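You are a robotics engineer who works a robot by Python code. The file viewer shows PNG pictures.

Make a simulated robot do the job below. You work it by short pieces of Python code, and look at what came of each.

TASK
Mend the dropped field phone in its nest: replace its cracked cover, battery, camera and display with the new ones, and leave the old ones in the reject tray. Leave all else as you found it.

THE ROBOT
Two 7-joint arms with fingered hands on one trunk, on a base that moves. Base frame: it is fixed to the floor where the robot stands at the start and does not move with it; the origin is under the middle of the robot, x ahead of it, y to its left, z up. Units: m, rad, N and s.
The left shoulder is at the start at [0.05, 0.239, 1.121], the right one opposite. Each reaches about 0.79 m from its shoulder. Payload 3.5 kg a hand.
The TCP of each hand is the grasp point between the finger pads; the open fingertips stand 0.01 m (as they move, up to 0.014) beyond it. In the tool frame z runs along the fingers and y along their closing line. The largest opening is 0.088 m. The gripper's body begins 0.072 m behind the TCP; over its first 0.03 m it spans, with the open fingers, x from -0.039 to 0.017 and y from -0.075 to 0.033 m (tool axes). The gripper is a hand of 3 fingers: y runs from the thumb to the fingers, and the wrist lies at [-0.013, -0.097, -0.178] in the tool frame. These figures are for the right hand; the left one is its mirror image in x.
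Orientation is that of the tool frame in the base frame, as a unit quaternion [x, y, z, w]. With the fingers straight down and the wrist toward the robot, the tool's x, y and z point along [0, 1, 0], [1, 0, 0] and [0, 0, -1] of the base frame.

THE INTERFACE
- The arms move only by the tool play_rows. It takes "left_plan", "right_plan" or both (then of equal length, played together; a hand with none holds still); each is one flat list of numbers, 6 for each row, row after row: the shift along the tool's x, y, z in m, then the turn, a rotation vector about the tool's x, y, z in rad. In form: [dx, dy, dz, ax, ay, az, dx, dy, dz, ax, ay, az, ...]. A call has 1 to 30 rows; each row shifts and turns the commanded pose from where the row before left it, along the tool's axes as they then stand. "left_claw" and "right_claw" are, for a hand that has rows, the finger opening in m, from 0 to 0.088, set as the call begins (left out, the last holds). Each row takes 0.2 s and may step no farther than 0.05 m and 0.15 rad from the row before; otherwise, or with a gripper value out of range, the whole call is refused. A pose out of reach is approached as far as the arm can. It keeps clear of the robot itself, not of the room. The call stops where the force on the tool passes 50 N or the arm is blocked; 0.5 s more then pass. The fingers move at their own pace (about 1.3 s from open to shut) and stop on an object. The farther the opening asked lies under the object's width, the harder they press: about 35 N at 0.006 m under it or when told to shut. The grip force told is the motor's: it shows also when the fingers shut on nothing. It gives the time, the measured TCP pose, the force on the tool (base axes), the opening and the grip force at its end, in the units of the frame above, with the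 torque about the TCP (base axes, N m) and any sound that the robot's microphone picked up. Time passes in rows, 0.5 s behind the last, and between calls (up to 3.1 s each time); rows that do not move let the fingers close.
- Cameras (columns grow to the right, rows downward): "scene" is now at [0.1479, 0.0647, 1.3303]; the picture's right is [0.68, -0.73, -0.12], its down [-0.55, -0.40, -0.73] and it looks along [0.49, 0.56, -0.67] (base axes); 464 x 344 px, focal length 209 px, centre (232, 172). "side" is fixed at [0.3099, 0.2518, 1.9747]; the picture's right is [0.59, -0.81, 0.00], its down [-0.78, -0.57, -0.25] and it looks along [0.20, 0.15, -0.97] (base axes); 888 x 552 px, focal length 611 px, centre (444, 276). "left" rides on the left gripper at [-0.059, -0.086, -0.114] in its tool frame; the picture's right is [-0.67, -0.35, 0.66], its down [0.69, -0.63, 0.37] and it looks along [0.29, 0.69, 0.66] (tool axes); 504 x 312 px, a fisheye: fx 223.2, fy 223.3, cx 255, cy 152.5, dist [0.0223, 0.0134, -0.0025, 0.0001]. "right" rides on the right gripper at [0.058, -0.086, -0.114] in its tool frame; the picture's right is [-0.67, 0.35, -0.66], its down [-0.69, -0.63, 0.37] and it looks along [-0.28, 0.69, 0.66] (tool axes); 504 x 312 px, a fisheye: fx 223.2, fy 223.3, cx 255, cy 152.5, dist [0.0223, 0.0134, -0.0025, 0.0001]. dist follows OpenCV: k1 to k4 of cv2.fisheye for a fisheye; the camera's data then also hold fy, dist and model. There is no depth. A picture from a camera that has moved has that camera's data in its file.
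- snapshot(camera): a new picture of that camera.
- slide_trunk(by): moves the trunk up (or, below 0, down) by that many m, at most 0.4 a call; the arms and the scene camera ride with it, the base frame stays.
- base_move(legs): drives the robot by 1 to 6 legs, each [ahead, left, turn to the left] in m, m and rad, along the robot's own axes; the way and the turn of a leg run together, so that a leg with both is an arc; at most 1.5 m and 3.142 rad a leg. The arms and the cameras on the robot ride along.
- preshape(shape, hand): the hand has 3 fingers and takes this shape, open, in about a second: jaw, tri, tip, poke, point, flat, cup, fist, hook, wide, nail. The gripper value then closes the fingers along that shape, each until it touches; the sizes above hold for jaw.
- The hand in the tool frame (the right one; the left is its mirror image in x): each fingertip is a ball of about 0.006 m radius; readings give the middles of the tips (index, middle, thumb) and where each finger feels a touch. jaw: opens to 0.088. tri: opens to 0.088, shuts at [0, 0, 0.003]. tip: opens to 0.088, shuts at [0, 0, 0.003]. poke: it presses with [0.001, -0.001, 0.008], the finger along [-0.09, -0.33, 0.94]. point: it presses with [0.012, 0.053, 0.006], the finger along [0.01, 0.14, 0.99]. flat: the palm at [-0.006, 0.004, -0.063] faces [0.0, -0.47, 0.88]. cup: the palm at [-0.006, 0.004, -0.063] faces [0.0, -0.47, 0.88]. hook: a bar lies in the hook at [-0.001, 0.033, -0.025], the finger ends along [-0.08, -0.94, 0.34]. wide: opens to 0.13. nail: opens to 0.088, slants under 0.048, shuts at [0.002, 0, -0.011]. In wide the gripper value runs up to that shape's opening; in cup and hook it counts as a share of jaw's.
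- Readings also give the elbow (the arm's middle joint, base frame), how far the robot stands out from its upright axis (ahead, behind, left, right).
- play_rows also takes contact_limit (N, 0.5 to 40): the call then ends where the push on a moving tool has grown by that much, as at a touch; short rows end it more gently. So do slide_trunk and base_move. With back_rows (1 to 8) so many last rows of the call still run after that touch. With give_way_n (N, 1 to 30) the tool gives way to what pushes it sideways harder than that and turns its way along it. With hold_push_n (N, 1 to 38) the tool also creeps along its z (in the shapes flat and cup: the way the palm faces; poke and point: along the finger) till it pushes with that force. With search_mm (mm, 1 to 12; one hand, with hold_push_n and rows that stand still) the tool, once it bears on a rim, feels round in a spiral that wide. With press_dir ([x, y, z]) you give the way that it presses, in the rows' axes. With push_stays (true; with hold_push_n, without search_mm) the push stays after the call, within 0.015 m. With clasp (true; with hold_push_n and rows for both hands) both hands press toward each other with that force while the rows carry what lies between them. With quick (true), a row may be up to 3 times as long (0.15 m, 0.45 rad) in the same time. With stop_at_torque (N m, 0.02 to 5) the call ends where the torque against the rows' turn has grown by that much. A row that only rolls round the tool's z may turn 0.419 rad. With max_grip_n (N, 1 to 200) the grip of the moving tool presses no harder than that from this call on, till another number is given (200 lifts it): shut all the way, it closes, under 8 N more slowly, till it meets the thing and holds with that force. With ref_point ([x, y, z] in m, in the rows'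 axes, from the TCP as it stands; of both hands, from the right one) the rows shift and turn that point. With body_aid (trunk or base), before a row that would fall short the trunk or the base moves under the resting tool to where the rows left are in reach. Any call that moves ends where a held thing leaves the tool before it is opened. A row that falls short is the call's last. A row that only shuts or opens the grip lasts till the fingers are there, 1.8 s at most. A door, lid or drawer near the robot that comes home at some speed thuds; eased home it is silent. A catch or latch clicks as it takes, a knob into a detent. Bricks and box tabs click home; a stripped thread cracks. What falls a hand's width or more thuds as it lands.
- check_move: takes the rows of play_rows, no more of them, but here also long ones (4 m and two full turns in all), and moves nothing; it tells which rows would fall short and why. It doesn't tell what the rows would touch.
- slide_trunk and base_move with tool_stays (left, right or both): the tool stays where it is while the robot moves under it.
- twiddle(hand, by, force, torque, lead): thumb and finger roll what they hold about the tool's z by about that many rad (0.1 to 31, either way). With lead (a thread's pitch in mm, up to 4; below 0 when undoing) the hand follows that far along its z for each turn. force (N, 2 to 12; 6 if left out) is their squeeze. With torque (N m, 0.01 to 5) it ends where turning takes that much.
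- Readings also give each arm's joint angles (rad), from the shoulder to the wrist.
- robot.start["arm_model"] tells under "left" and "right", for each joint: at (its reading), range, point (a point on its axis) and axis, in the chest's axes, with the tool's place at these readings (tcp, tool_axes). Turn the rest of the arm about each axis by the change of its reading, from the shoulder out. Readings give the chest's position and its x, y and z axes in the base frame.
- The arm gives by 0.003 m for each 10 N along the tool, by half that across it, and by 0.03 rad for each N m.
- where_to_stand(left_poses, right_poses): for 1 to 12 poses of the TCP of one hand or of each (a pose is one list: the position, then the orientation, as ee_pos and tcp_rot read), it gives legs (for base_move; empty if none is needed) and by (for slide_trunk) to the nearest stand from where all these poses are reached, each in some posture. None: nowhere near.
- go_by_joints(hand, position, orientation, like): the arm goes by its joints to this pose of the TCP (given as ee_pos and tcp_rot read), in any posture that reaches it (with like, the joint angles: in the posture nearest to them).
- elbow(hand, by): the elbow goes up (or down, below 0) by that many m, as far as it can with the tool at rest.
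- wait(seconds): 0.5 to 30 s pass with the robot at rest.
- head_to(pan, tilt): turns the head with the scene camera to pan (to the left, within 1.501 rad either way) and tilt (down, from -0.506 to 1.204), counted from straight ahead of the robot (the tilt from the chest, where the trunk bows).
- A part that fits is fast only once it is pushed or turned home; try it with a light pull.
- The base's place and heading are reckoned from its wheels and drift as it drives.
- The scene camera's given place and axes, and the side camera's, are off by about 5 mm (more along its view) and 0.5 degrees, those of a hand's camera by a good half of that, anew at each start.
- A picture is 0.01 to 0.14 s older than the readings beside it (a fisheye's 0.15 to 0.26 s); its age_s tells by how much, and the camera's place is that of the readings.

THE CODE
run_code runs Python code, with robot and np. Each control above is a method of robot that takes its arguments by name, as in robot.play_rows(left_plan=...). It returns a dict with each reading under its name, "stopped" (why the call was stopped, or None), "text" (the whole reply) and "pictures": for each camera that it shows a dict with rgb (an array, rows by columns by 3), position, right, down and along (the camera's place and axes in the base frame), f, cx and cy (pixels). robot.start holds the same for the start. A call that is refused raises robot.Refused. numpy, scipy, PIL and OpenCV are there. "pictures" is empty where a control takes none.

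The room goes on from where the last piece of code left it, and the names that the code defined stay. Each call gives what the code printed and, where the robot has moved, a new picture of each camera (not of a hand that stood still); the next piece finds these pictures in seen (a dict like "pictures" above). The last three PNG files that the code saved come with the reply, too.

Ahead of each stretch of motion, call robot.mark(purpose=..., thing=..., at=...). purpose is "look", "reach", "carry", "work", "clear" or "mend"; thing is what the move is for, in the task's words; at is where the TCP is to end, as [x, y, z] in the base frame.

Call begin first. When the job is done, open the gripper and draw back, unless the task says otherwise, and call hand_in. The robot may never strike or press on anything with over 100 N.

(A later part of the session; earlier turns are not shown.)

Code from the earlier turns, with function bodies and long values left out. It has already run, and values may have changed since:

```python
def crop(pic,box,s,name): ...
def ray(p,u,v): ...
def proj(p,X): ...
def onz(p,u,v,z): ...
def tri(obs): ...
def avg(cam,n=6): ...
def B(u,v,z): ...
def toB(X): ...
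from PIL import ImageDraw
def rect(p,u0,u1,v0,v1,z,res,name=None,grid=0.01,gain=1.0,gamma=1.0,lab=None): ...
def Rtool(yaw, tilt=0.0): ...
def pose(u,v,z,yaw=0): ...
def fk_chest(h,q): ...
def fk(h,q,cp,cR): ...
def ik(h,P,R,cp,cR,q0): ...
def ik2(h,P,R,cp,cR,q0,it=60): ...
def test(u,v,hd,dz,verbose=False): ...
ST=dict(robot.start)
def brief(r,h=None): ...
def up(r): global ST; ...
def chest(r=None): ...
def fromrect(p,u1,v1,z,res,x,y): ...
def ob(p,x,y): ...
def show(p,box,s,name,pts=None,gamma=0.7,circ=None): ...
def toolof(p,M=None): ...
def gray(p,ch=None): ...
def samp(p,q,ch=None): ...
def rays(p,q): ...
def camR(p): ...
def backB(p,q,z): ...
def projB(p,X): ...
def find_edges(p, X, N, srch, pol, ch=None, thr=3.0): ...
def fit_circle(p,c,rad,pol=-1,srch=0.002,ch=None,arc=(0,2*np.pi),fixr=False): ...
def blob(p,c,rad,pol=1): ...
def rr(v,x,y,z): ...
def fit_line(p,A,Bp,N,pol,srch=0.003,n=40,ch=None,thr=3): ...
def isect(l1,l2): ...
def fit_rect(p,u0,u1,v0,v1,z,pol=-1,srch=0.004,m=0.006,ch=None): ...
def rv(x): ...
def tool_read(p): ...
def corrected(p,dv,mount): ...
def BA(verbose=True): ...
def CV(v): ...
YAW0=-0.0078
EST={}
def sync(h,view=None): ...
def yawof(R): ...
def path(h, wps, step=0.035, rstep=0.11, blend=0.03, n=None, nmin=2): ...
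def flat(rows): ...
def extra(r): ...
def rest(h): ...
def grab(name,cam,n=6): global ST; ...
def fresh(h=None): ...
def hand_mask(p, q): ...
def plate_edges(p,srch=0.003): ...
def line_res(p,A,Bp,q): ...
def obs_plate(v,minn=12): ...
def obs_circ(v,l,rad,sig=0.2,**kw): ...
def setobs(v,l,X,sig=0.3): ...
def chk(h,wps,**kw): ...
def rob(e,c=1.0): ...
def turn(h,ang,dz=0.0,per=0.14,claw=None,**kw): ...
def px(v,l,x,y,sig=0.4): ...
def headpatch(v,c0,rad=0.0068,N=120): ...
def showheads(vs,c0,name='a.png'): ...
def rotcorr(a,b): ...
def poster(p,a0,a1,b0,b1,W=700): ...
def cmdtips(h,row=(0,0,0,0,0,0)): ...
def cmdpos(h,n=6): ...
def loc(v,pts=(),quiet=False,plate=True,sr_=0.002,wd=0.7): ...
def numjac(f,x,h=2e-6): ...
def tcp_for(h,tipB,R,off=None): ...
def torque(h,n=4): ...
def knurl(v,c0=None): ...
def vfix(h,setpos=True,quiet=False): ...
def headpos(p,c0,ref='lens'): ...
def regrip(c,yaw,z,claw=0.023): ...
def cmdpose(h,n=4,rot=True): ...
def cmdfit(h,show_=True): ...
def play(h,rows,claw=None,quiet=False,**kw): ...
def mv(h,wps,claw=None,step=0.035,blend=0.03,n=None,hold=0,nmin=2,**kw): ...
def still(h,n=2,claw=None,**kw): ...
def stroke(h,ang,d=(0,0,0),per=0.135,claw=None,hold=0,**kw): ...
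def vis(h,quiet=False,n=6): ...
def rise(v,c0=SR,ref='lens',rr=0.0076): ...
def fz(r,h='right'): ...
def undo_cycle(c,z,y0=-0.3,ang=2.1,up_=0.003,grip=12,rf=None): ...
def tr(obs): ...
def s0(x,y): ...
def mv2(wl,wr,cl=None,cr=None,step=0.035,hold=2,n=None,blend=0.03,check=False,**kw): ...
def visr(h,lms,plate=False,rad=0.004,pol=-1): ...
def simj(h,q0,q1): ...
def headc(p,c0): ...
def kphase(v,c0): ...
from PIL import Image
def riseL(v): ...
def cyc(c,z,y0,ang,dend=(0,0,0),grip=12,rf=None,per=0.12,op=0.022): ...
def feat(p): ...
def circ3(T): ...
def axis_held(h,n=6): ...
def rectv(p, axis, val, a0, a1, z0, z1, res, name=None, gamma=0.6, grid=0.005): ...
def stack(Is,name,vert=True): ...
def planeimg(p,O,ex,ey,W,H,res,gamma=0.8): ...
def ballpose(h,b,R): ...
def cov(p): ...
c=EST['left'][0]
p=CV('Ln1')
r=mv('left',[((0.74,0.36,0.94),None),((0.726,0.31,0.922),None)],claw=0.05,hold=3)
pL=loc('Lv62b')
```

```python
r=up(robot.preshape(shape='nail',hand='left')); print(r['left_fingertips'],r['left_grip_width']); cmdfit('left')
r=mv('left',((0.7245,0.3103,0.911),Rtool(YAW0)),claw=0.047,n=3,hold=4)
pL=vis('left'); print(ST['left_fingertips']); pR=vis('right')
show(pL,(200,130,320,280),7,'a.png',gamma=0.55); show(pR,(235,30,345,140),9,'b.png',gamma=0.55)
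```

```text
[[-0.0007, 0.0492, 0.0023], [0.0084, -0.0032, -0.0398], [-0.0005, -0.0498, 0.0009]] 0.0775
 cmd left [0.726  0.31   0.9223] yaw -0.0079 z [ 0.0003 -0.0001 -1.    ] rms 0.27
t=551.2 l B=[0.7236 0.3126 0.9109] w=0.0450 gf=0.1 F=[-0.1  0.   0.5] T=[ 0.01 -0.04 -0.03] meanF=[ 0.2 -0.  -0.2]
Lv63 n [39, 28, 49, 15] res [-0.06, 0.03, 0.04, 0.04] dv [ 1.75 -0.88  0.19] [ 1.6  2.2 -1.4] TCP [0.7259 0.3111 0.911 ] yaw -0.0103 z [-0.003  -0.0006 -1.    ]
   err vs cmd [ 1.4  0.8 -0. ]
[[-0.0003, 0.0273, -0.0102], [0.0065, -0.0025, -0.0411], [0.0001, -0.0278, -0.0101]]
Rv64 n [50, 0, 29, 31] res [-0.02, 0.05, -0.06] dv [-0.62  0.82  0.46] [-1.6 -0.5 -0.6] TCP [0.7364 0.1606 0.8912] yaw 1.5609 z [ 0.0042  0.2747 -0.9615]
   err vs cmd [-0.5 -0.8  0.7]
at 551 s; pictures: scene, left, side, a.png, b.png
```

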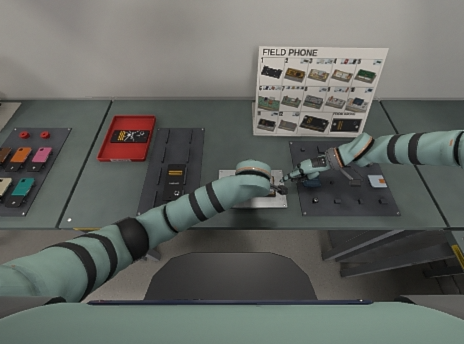

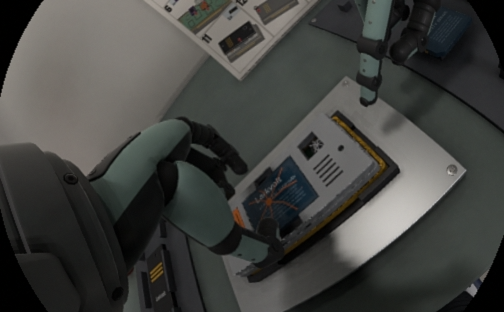

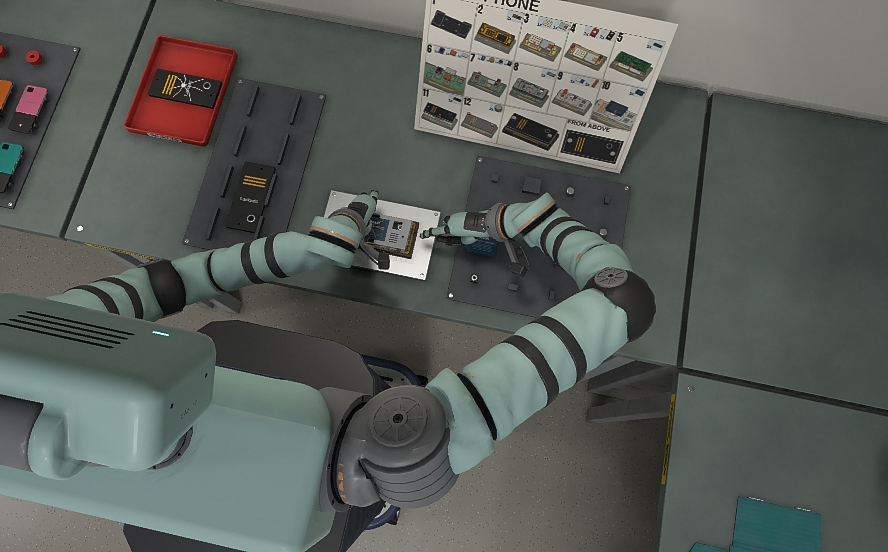

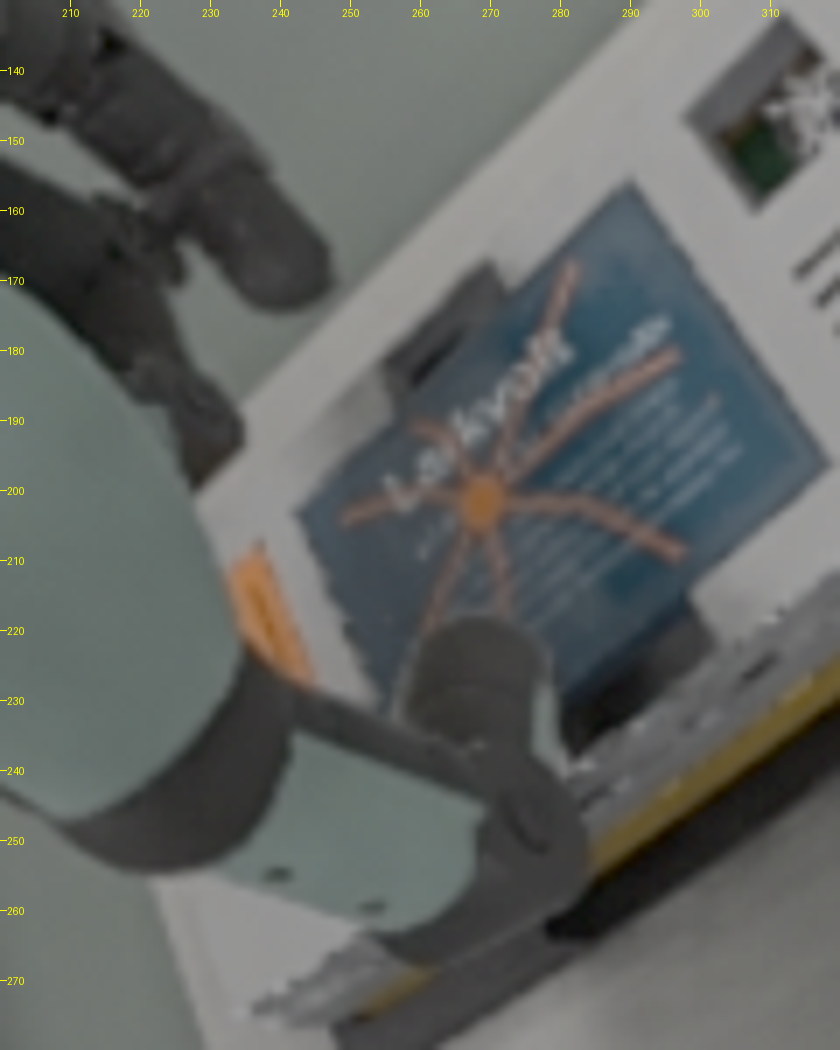

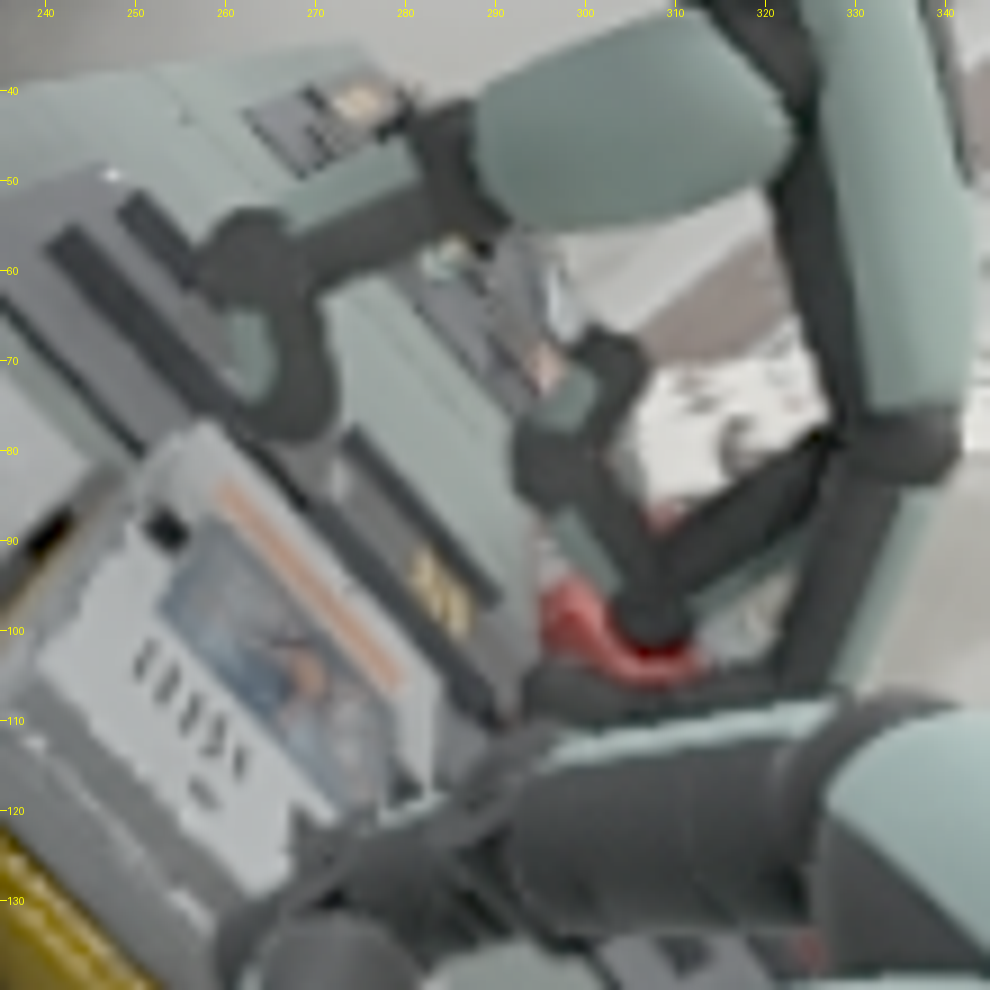

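```python
I=rectv(pR,'v',0.311,0.665,0.785,0.885,0.965,0.0001,gamma=0.6)
d=ImageDraw.Draw(I)
for t in np.array(ST['left_fingertips'])[[0,2]]:
    X=toB(pL['tp']+pL['tR']@t); x=(0.785-X[0])/0.0001; y=(0.965-X[2])/0.0001; d.ellipse([x-60,y-60,x+60,y+60],outline=(255,0,0)); print(X)
I.save('a.png')
rect(pL,0.68,0.77,0.26,0.36,0.8945,0.0001,'b.png',gamma=0.6)
```

```text
[0.7533 0.3106 0.9211]
[0.6982 0.3115 0.9212]
at 551 s; pictures: a.png, b.png
```

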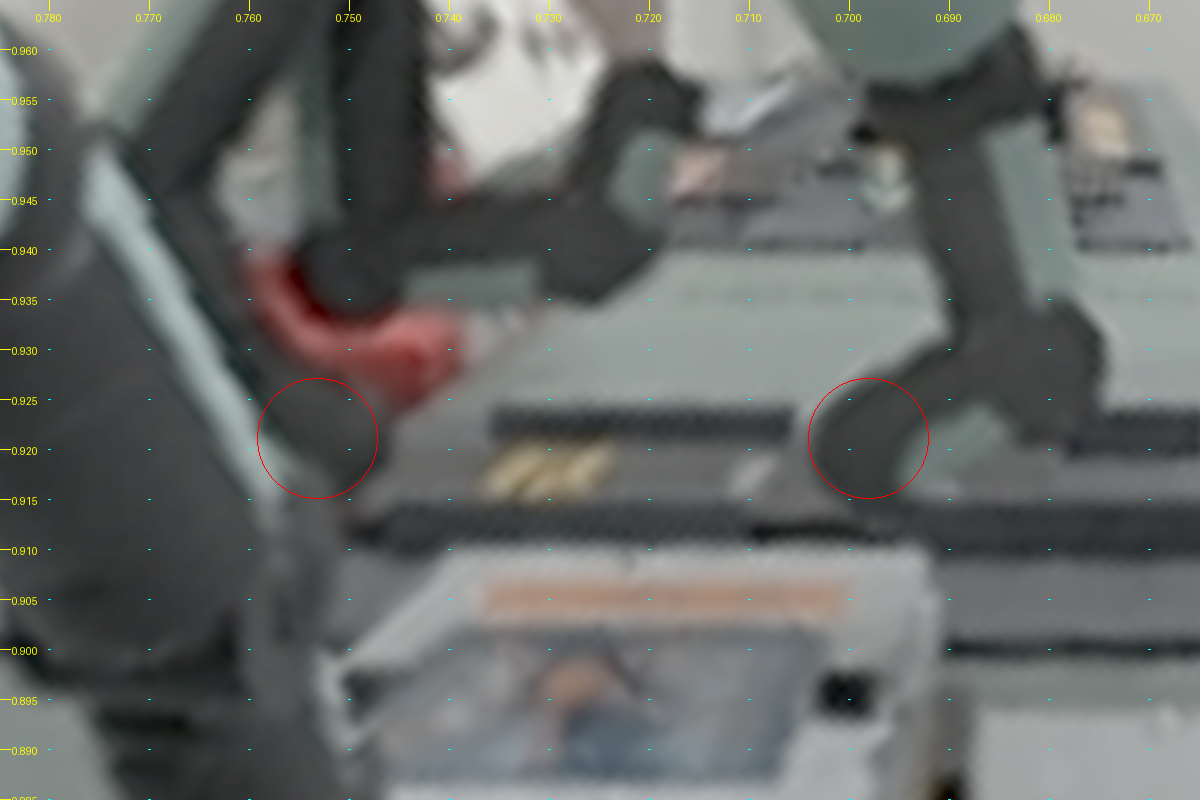

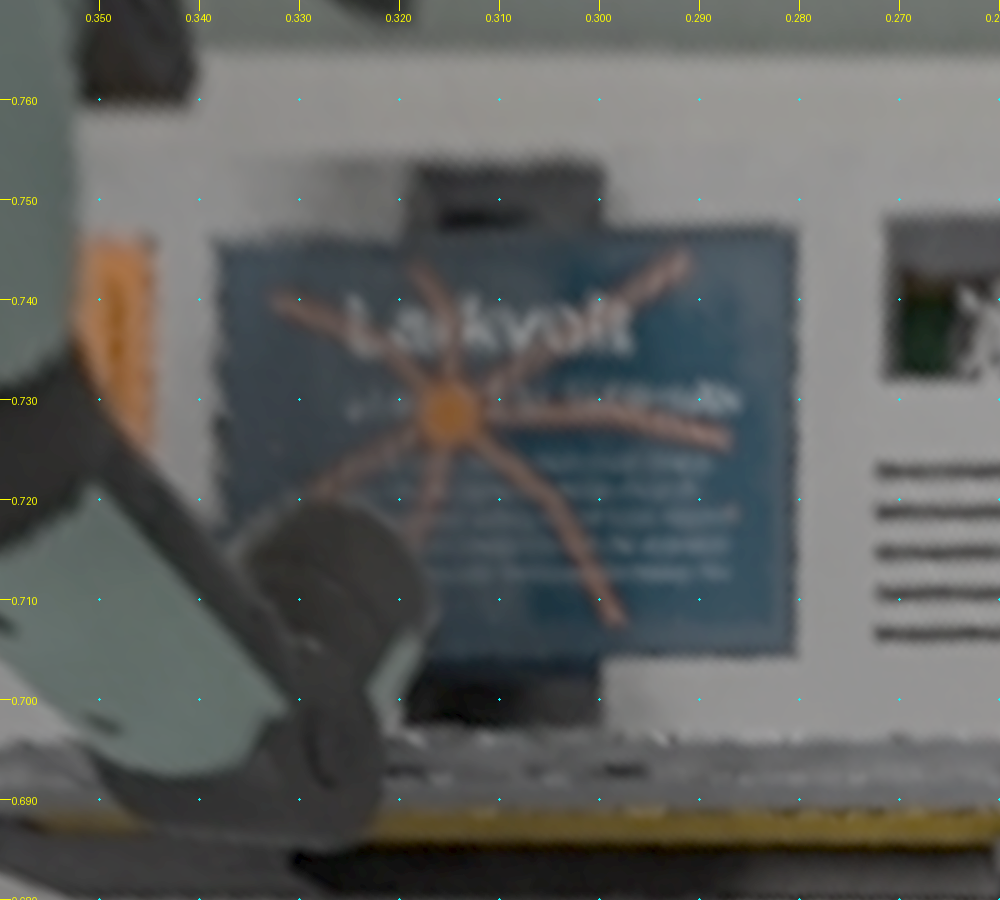

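```python
r=mv('left',(EST['left'][0]+[-0.0003,-0.0015,-0.0165],None),claw=0.041,n=5,hold=3)
pL=vis('left'); print(ST['left_fingertips']); pR=vis('right')
def sideview(name='a.png',v=0.3095):
    I=rectv(pR,'v',v,0.675,0.775,0.875,0.925,0.0001,gamma=0.6); d=ImageDraw.Draw(I)
    for t in np.array(ST['left_fingertips'])[[0,2]]:
        X=toB(pL['tp']+pL['tR']@t); x=(0.775-X[0])/0.0001; y=(0.925-X[2])/0.0001; d.ellipse([x-60,y-60,x+60,y+60],outline=(255,0,0)); print(X)
    I.save(name)
sideview(); show(pL,(215,140,315,260),8,'b.png',gamma=0.55)
```

```text
t=552.9 l B=[0.7253 0.309  0.8949] w=0.0421 gf=0.0 F=[-0.3 -0.1  0.4] T=[-0.03 -0.01 -0.01] meanF=[ 0.3 -0.2 -0.1]
Lv65 n [36, 26, 44, 15] res [-0.0, 0.01, 0.04, 0.01] dv [ 0.38 -1.1   0.5 ] [ 0.1  1.7 -0.6] TCP [0.7254 0.3084 0.8949] yaw -0.0107 z [-0.0024  0.0002 -0.9999]
   err vs cmd [ 1.2 -0.4  0.4]
[[-0.0008, 0.0265, -0.011], [0.0071, -0.0027, -0.0387], [0.0004, -0.0266, -0.0108]]
Rv66 n [50, 0, 29, 31] res [-0.01, 0.03, -0.1] dv [-0.71  0.94  0.49] [-1.9 -0.9 -0.3] TCP [0.7364 0.1607 0.8913] yaw 1.5611 z [ 0.0045  0.2744 -0.9615]
   err vs cmd [-0.5 -0.7  0.7]
[0.7519 0.3073 0.9059]
[0.6988 0.309  0.9058]
at 553 s; pictures: scene, left, side, a.png, b.png
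```

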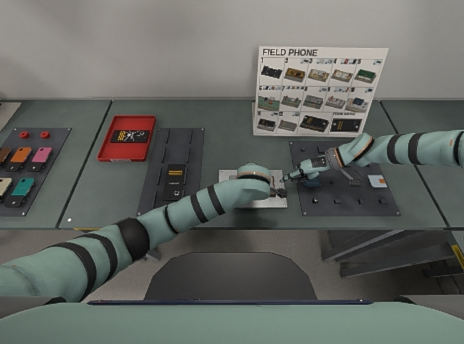

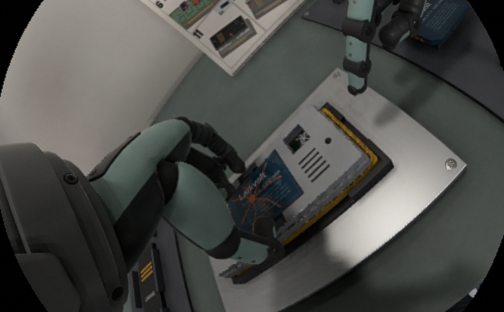

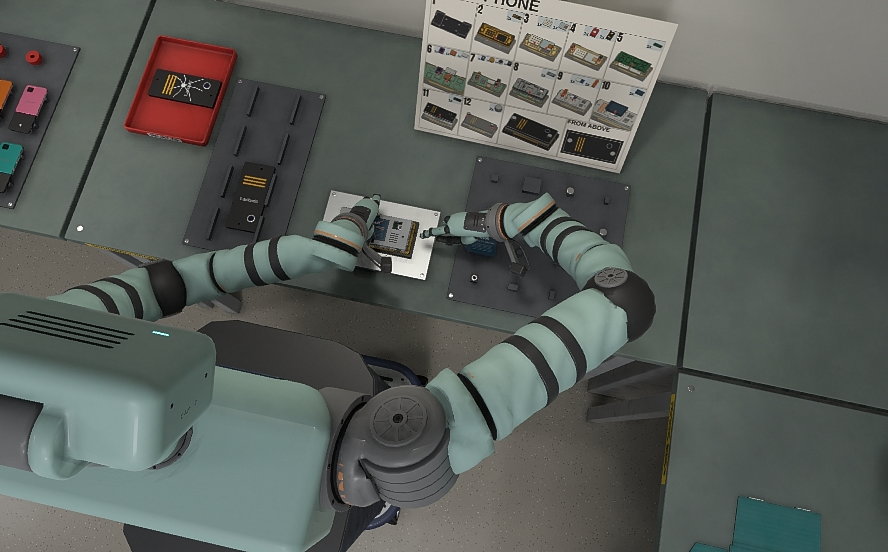

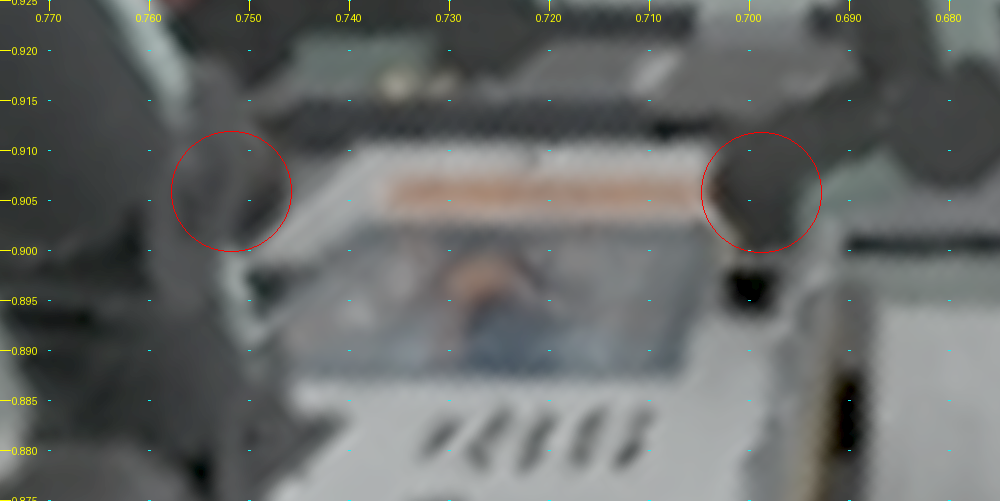

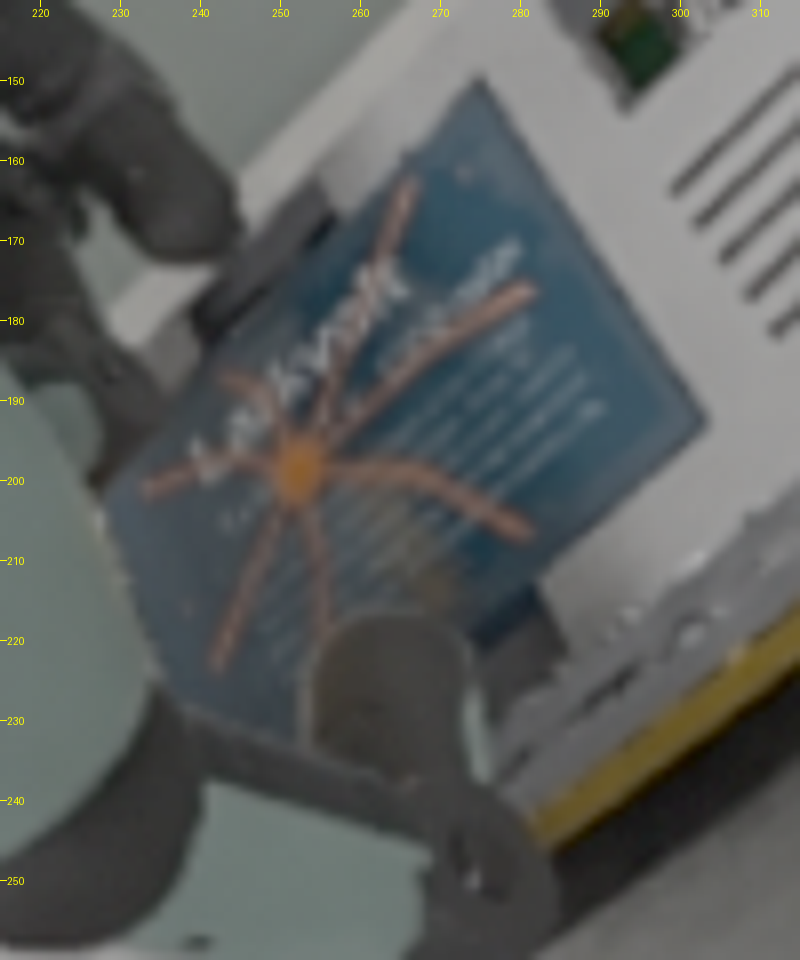

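```python
r=mv('left',(EST['left'][0]+[-0.0003,0.0008,-0.004],None),n=2)
r=still('left',6,hold_push_n=3.5,push_stays=True)
pL=vis('left'); print(ST['left_fingertips']); pR=vis('right')
sideview(); show(pL,(215,140,315,260),8,'b.png',gamma=0.55)
print([toB(pL['tp']+pL['tR']@np.array(t)) for t in ST['left_touch'] if t is not None] if ST.get('left_touch') else None)
```

```text
t=553.7 l B=[0.7233 0.3109 0.8909] w=0.0421 gf=0.0 F=[-0.  -0.5  0. ] T=[-0.   -0.01 -0.02]
t=555.3 l B=[0.724  0.3105 0.8888] w=0.0405 gf=0.0 F=[ 0.8 -0.1  4.5] T=[ 0.01  0.09 -0.03] meanF=[0.3 0.4 2.5]
    left_touch: [[-0.0031, 0.0294, -0.0053], -, [0.0001, -0.0273, -0.0051]] tips [[-0.0007, 0.0261, -0.0109], [0.0071, -0.0027, -0.0387], [-0.0004, -0.0271, -0.0112]]
 cmd left [0.7232 0.3098 0.8876] yaw -0.0079 z [-0.0004  0.0002 -1.    ] rms 0.29
Lv67 n [36, 25, 44, 16] res [-0.0, 0.01, 0.01, 0.02] dv [ 1.1  -0.56  0.3 ] [ 0.7  1.9 -0. ] TCP [0.7249 0.3095 0.8895] yaw -0.0120 z [-0.0031 -0.0012 -1.    ]
   err vs cmd [ 1.7 -0.3  1.9]
[[-0.0007, 0.0261, -0.0109], [0.0071, -0.0027, -0.0387], [-0.0004, -0.0271, -0.0112]]
Rv68 n [50, 0, 29, 34] res [-0.02, 0.06, -0.09] dv [-0.54  0.98  0.39] [-2.2 -1.  -0.4] TCP [0.7364 0.1608 0.8913] yaw 1.5612 z [ 0.0047  0.2742 -0.9616]
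   err vs cmd [-0.5 -0.6  0.7]
[0.751  0.3085 0.9004]
[0.6978 0.3095 0.9008]
[array([0.7543, 0.3061, 0.8948]), array([0.6976, 0.3099, 0.8947])]
at 555 s; pictures: scene, left, side, a.png, b.png
```

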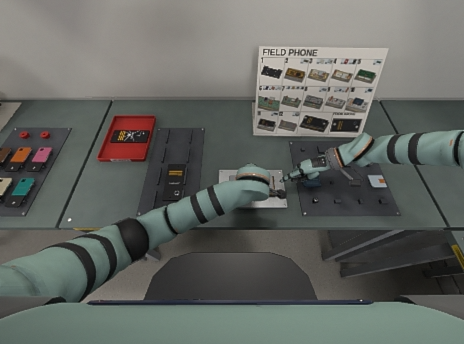

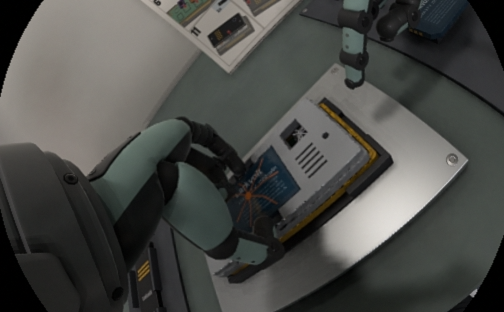

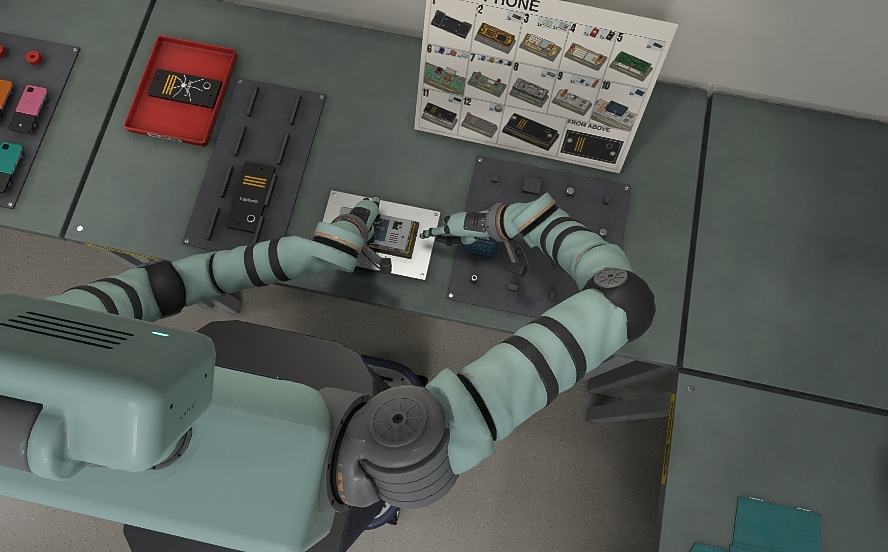

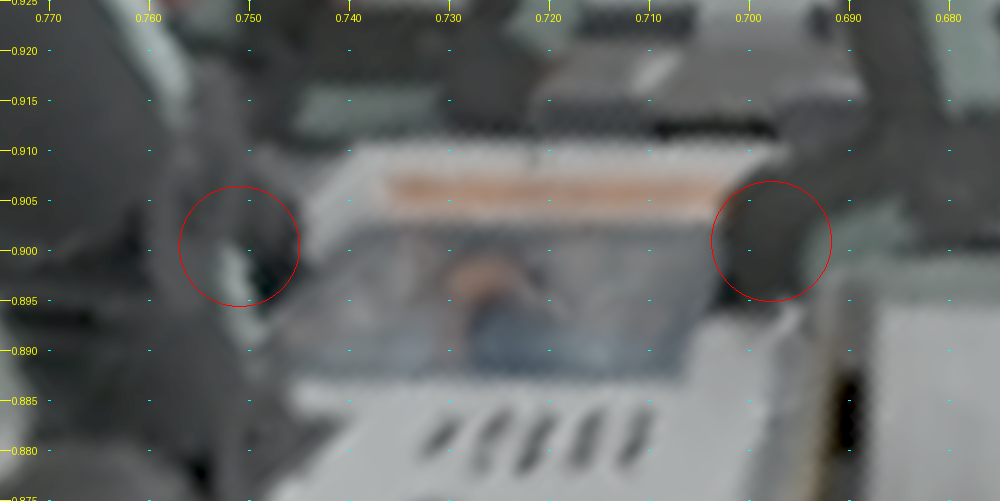

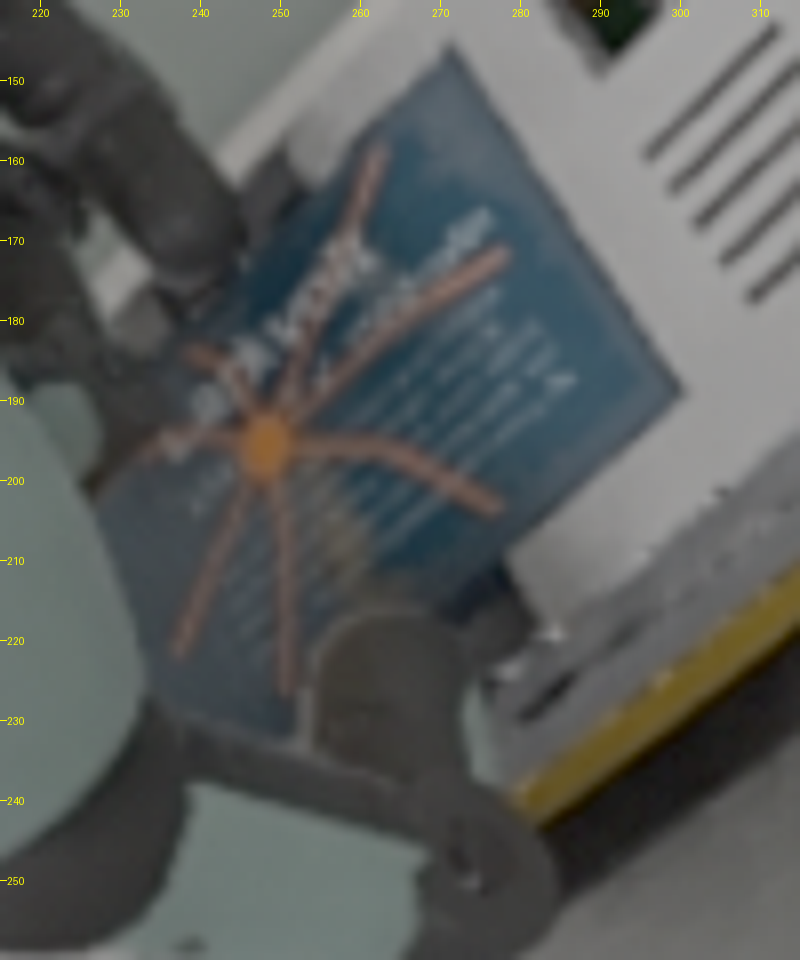

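```python
robot.mark(purpose='work',thing='pinch the old battery',at=list(map(float,B(0.7254,0.3095,0.888))))
r=still('left',6,claw=0.025,max_grip_n=6,hold_push_n=5,push_stays=True)
pL=vis('left'); print(ST['left_fingertips']); pR=vis('right')
sideview(); show(pL,(215,140,315,260),8,'b.png',gamma=0.55)
print([toB(pL['tp']+pL['tR']@np.array(t)) for t in ST['left_touch'] if t is not None] if ST.get('left_touch') else None)
```

```text
t=556.7 l B=[0.7242 0.3104 0.8885] w=0.0371 gf=5.4 F=[0.2 1.3 7.2] T=[ 0.03 -0.05 -0.03] meanF=[1.1 0.3 4.7]
    left_touch: [[0.0012, 0.023, -0.005], -, [0.0009, -0.0235, -0.0049]] tips [[-0.0007, 0.024, -0.0108], [0.0069, -0.0036, -0.0446], [-0.0015, -0.0251, -0.0119]]
 cmd left [0.7234 0.3098 0.8869] yaw -0.0080 z [ 0.0002  0.0001 -1.    ] rms 0.27
Lv69 n [36, 25, 43, 16] res [0.0, 0.0, 0.03, 0.06] dv [ 1.12 -1.1   0.91] [ 0.7  2.1 -0.2] TCP [0.7249 0.3095 0.8894] yaw -0.0104 z [-0.0013 -0.0023 -1.    ]
   err vs cmd [ 1.5 -0.3  2.5]
[[-0.0007, 0.024, -0.0108], [0.0069, -0.0036, -0.0446], [-0.0015, -0.0251, -0.0119]]
Rv70 n [50, 0, 29, 30] res [0.01, 0.04, -0.08] dv [-0.49  0.91  0.4 ] [-1.9 -0.8 -0.3] TCP [0.7364 0.1608 0.8913] yaw 1.5613 z [ 0.0046  0.2744 -0.9616]
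   err vs cmd [-0.5 -0.6  0.7]
[0.7489 0.3086 0.9002]
[0.6998 0.3083 0.9013]
[array([0.7479, 0.3105, 0.8944]), array([0.7014, 0.3107, 0.8943])]
at 557 s; pictures: scene, left, side, a.png, b.png
```

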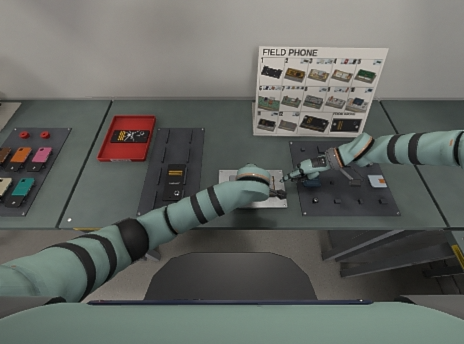

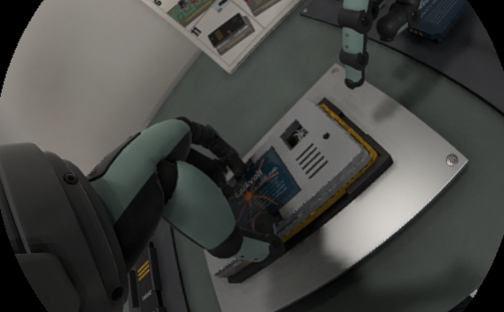

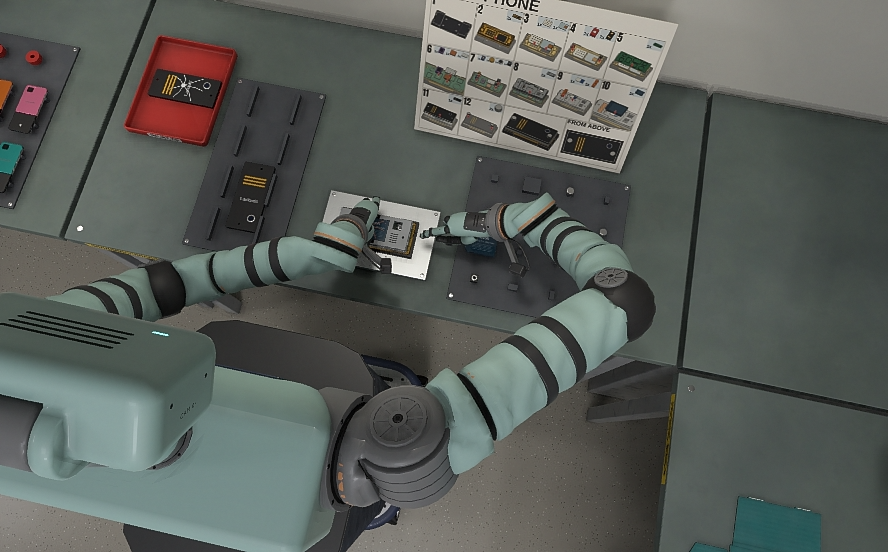

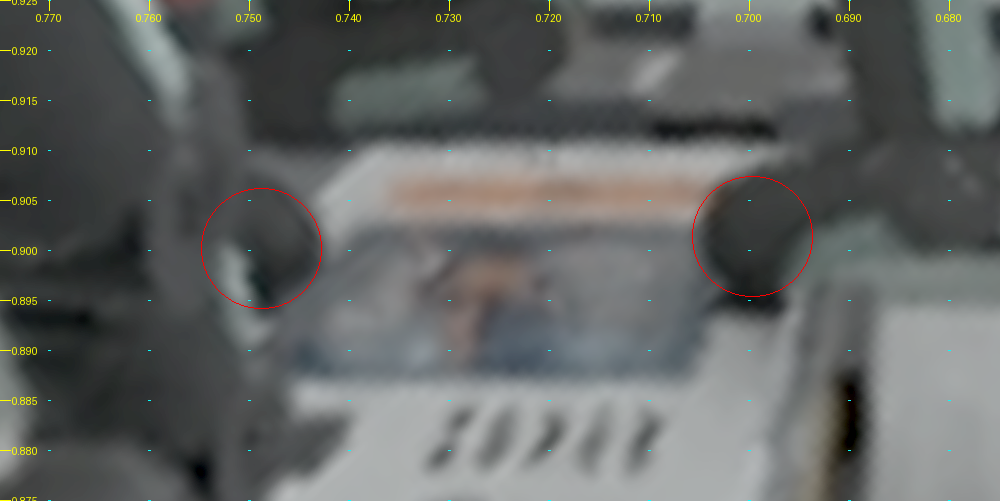

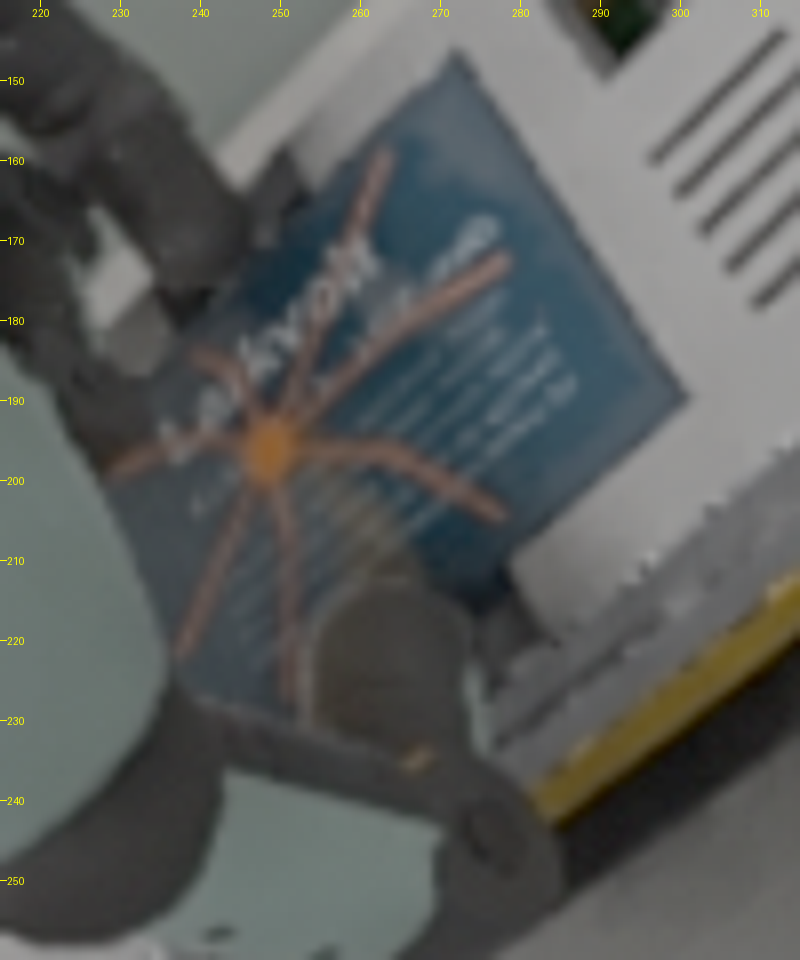

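```python
r=still('left',4,hold_push_n=9,push_stays=True)
r=still('left',3,claw=0.025,max_grip_n=11,hold_push_n=9,push_stays=True)
pL=vis('left'); print(ST['left_fingertips']); pR=vis('right')
sideview(); show(pL,(215,140,315,260),8,'b.png',gamma=0.55)
print([toB(pL['tp']+pL['tR']@np.array(t)) for t in ST['left_touch'] if t is not None] if ST.get('left_touch') else None)
```

```text
t=557.7 l B=[0.7241 0.3103 0.8884] w=0.0371 gf=5.8 F=[-0.4  0.8  8.4] T=[-0.03 -0.09  0.05] meanF=[0.3 0.6 8. ]
    left_touch: [[0.0015, 0.0239, -0.0054], -, [0.0008, -0.0227, -0.0051]] tips [[-0.0007, 0.024, -0.0108], [0.007, -0.002, -0.0487], [-0.0015, -0.0251, -0.0119]]
 cmd left [0.7236 0.3098 0.8851] yaw -0.0080 z [ 0.0002 -0.0001 -1.    ] rms 0.25
t=558.6 l B=[0.7242 0.3101 0.8883] w=0.0367 gf=10.6 F=[1.4 0.8 9. ] T=[-0.01 -0.03  0.03] meanF=[-0.   0.9  8.6]
    left_touch: [[0.0021, 0.0236, -0.0052], -, [0.0017, -0.0225, -0.0049]] tips [[-0.0007, 0.024, -0.0108], [0.007, -0.002, -0.0487], [-0.0015, -0.0251, -0.0119]]
 cmd left [0.7235 0.3099 0.8854] yaw -0.0081 z [-0.0001 -0.0003 -1.    ] rms 0.27
Lv71 n [36, 25, 43, 16] res [-0.04, -0.0, 0.05, 0.0] dv [ 1.08 -1.12  0.98] [ 0.3  1.7 -0.3] TCP [0.7248 0.3092 0.8893] yaw -0.0113 z [-0.0005 -0.0032 -1.    ]
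   err vs cmd [ 1.3 -0.7  3.9]
[[-0.0007, 0.024, -0.0108], [0.007, -0.002, -0.0487], [-0.0015, -0.0251, -0.0119]]
Rv72 n [50, 0, 29, 28] res [0.01, 0.01, -0.1] dv [-1.01  1.04  0.65] [-1.9 -1.1 -0.2] TCP [0.7359 0.161  0.8914] yaw 1.5615 z [ 0.0047  0.2744 -0.9616]
   err vs cmd [-0.9 -0.4  0.8]
[0.7488 0.3083 0.9001]
[0.6997 0.308  0.9012]
[array([0.7484, 0.3111, 0.8945]), array([0.7023, 0.3112, 0.8942])]
at 559 s; pictures: scene, side, a.png, b.png
```

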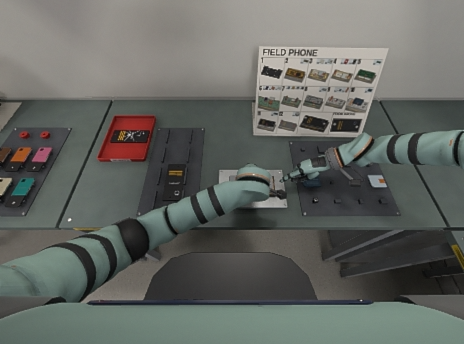

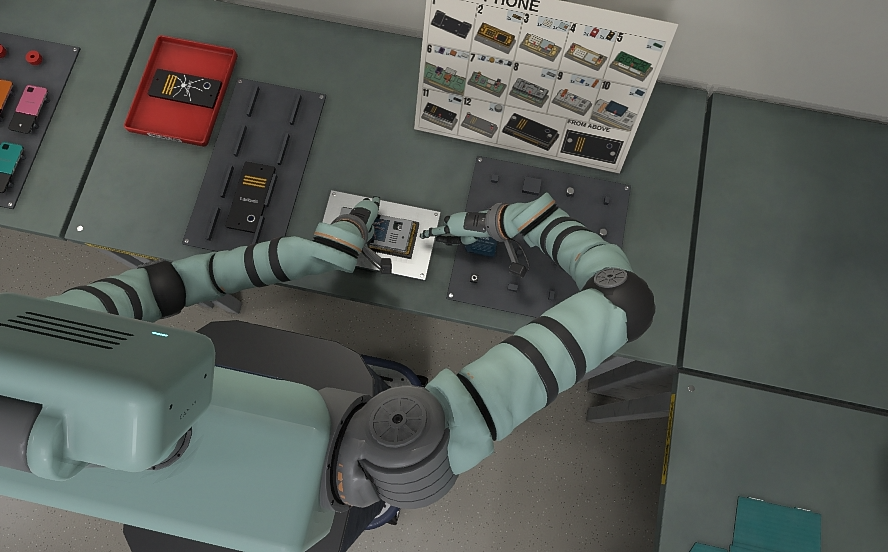

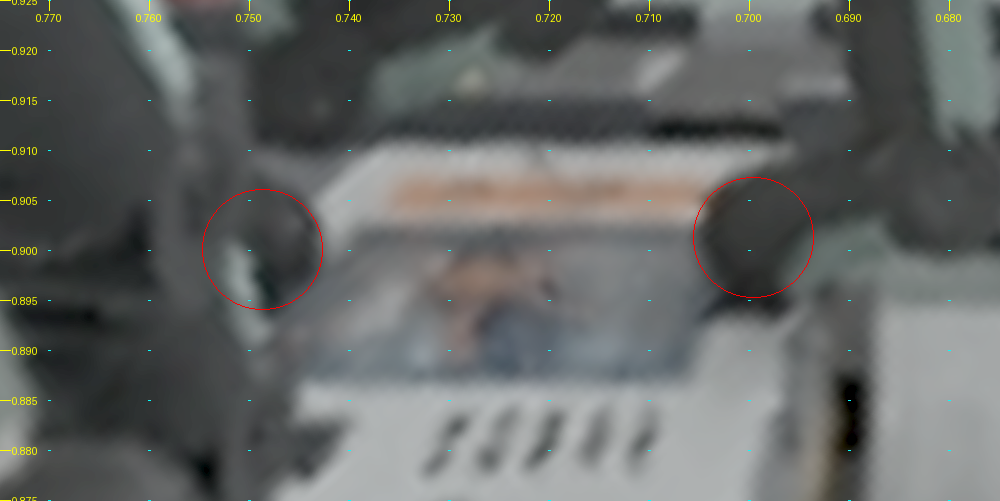

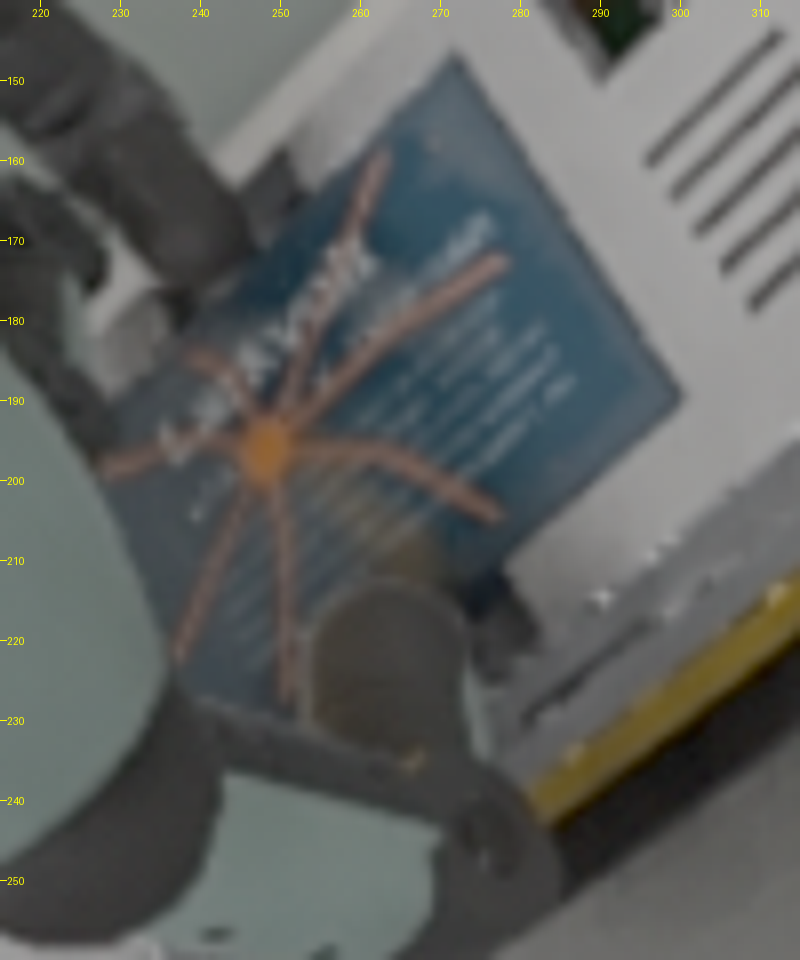

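```python
c=EST['left'][0]
r=mv('left',((c[0],c[1],0.8925),None),n=7,hold=2)
pL=vis('left'); print(ST['left_fingertips']); pR=vis('right')
sideview(); show(pL,(215,110,395,280),5.5,'b.png',gamma=0.55)
print([toB(pL['tp']+pL['tR']@np.array(t)) for t in ST['left_touch'] if t is not None] if ST.get('left_touch') else None)
```

```text
t=560.5 l B=[0.7241 0.3097 0.8921] w=0.0367 gf=10.5 F=[ 0.5 -0.  -0.9] T=[-0.01  0.01  0.01] meanF=[ 0.3 -0.1 -1. ]
    left_touch: [[0.003, 0.0205, -0.0046], -, [0.0021, -0.0208, -0.0052]] tips [[-0.0016, 0.0252, -0.01], [0.007, -0.002, -0.0487], [-0.0014, -0.0248, -0.0114]]
Lv73 n [37, 26, 43, 14] res [-0.01, 0.03, 0.02, 0.04] dv [ 0.62 -0.32  1.01] [ 1.1  2.5 -0.7] TCP [0.7244 0.3096 0.8924] yaw -0.0115 z [-0.0026 -0.0013 -1.    ]
   err vs cmd [ 0.9 -0.3 -0.1]
[[-0.0016, 0.0252, -0.01], [0.007, -0.002, -0.0487], [-0.0014, -0.0248, -0.0114]]
Rv74 n [50, 0, 29, 30] res [0.02, 0.03, -0.17] dv [-1.06  1.04  0.61] [-2.  -0.4 -0.1] TCP [0.7362 0.1608 0.8913] yaw 1.5611 z [ 0.0037  0.2743 -0.9616]
   err vs cmd [-0.7 -0.6  0.7]
[0.7496 0.3078 0.9024]
[0.6996 0.3085 0.9039]
[array([0.7449, 0.3124, 0.897 ]), array([0.7036, 0.312 , 0.8977])]
at 561 s; pictures: scene, left, side, a.png, b.png
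```

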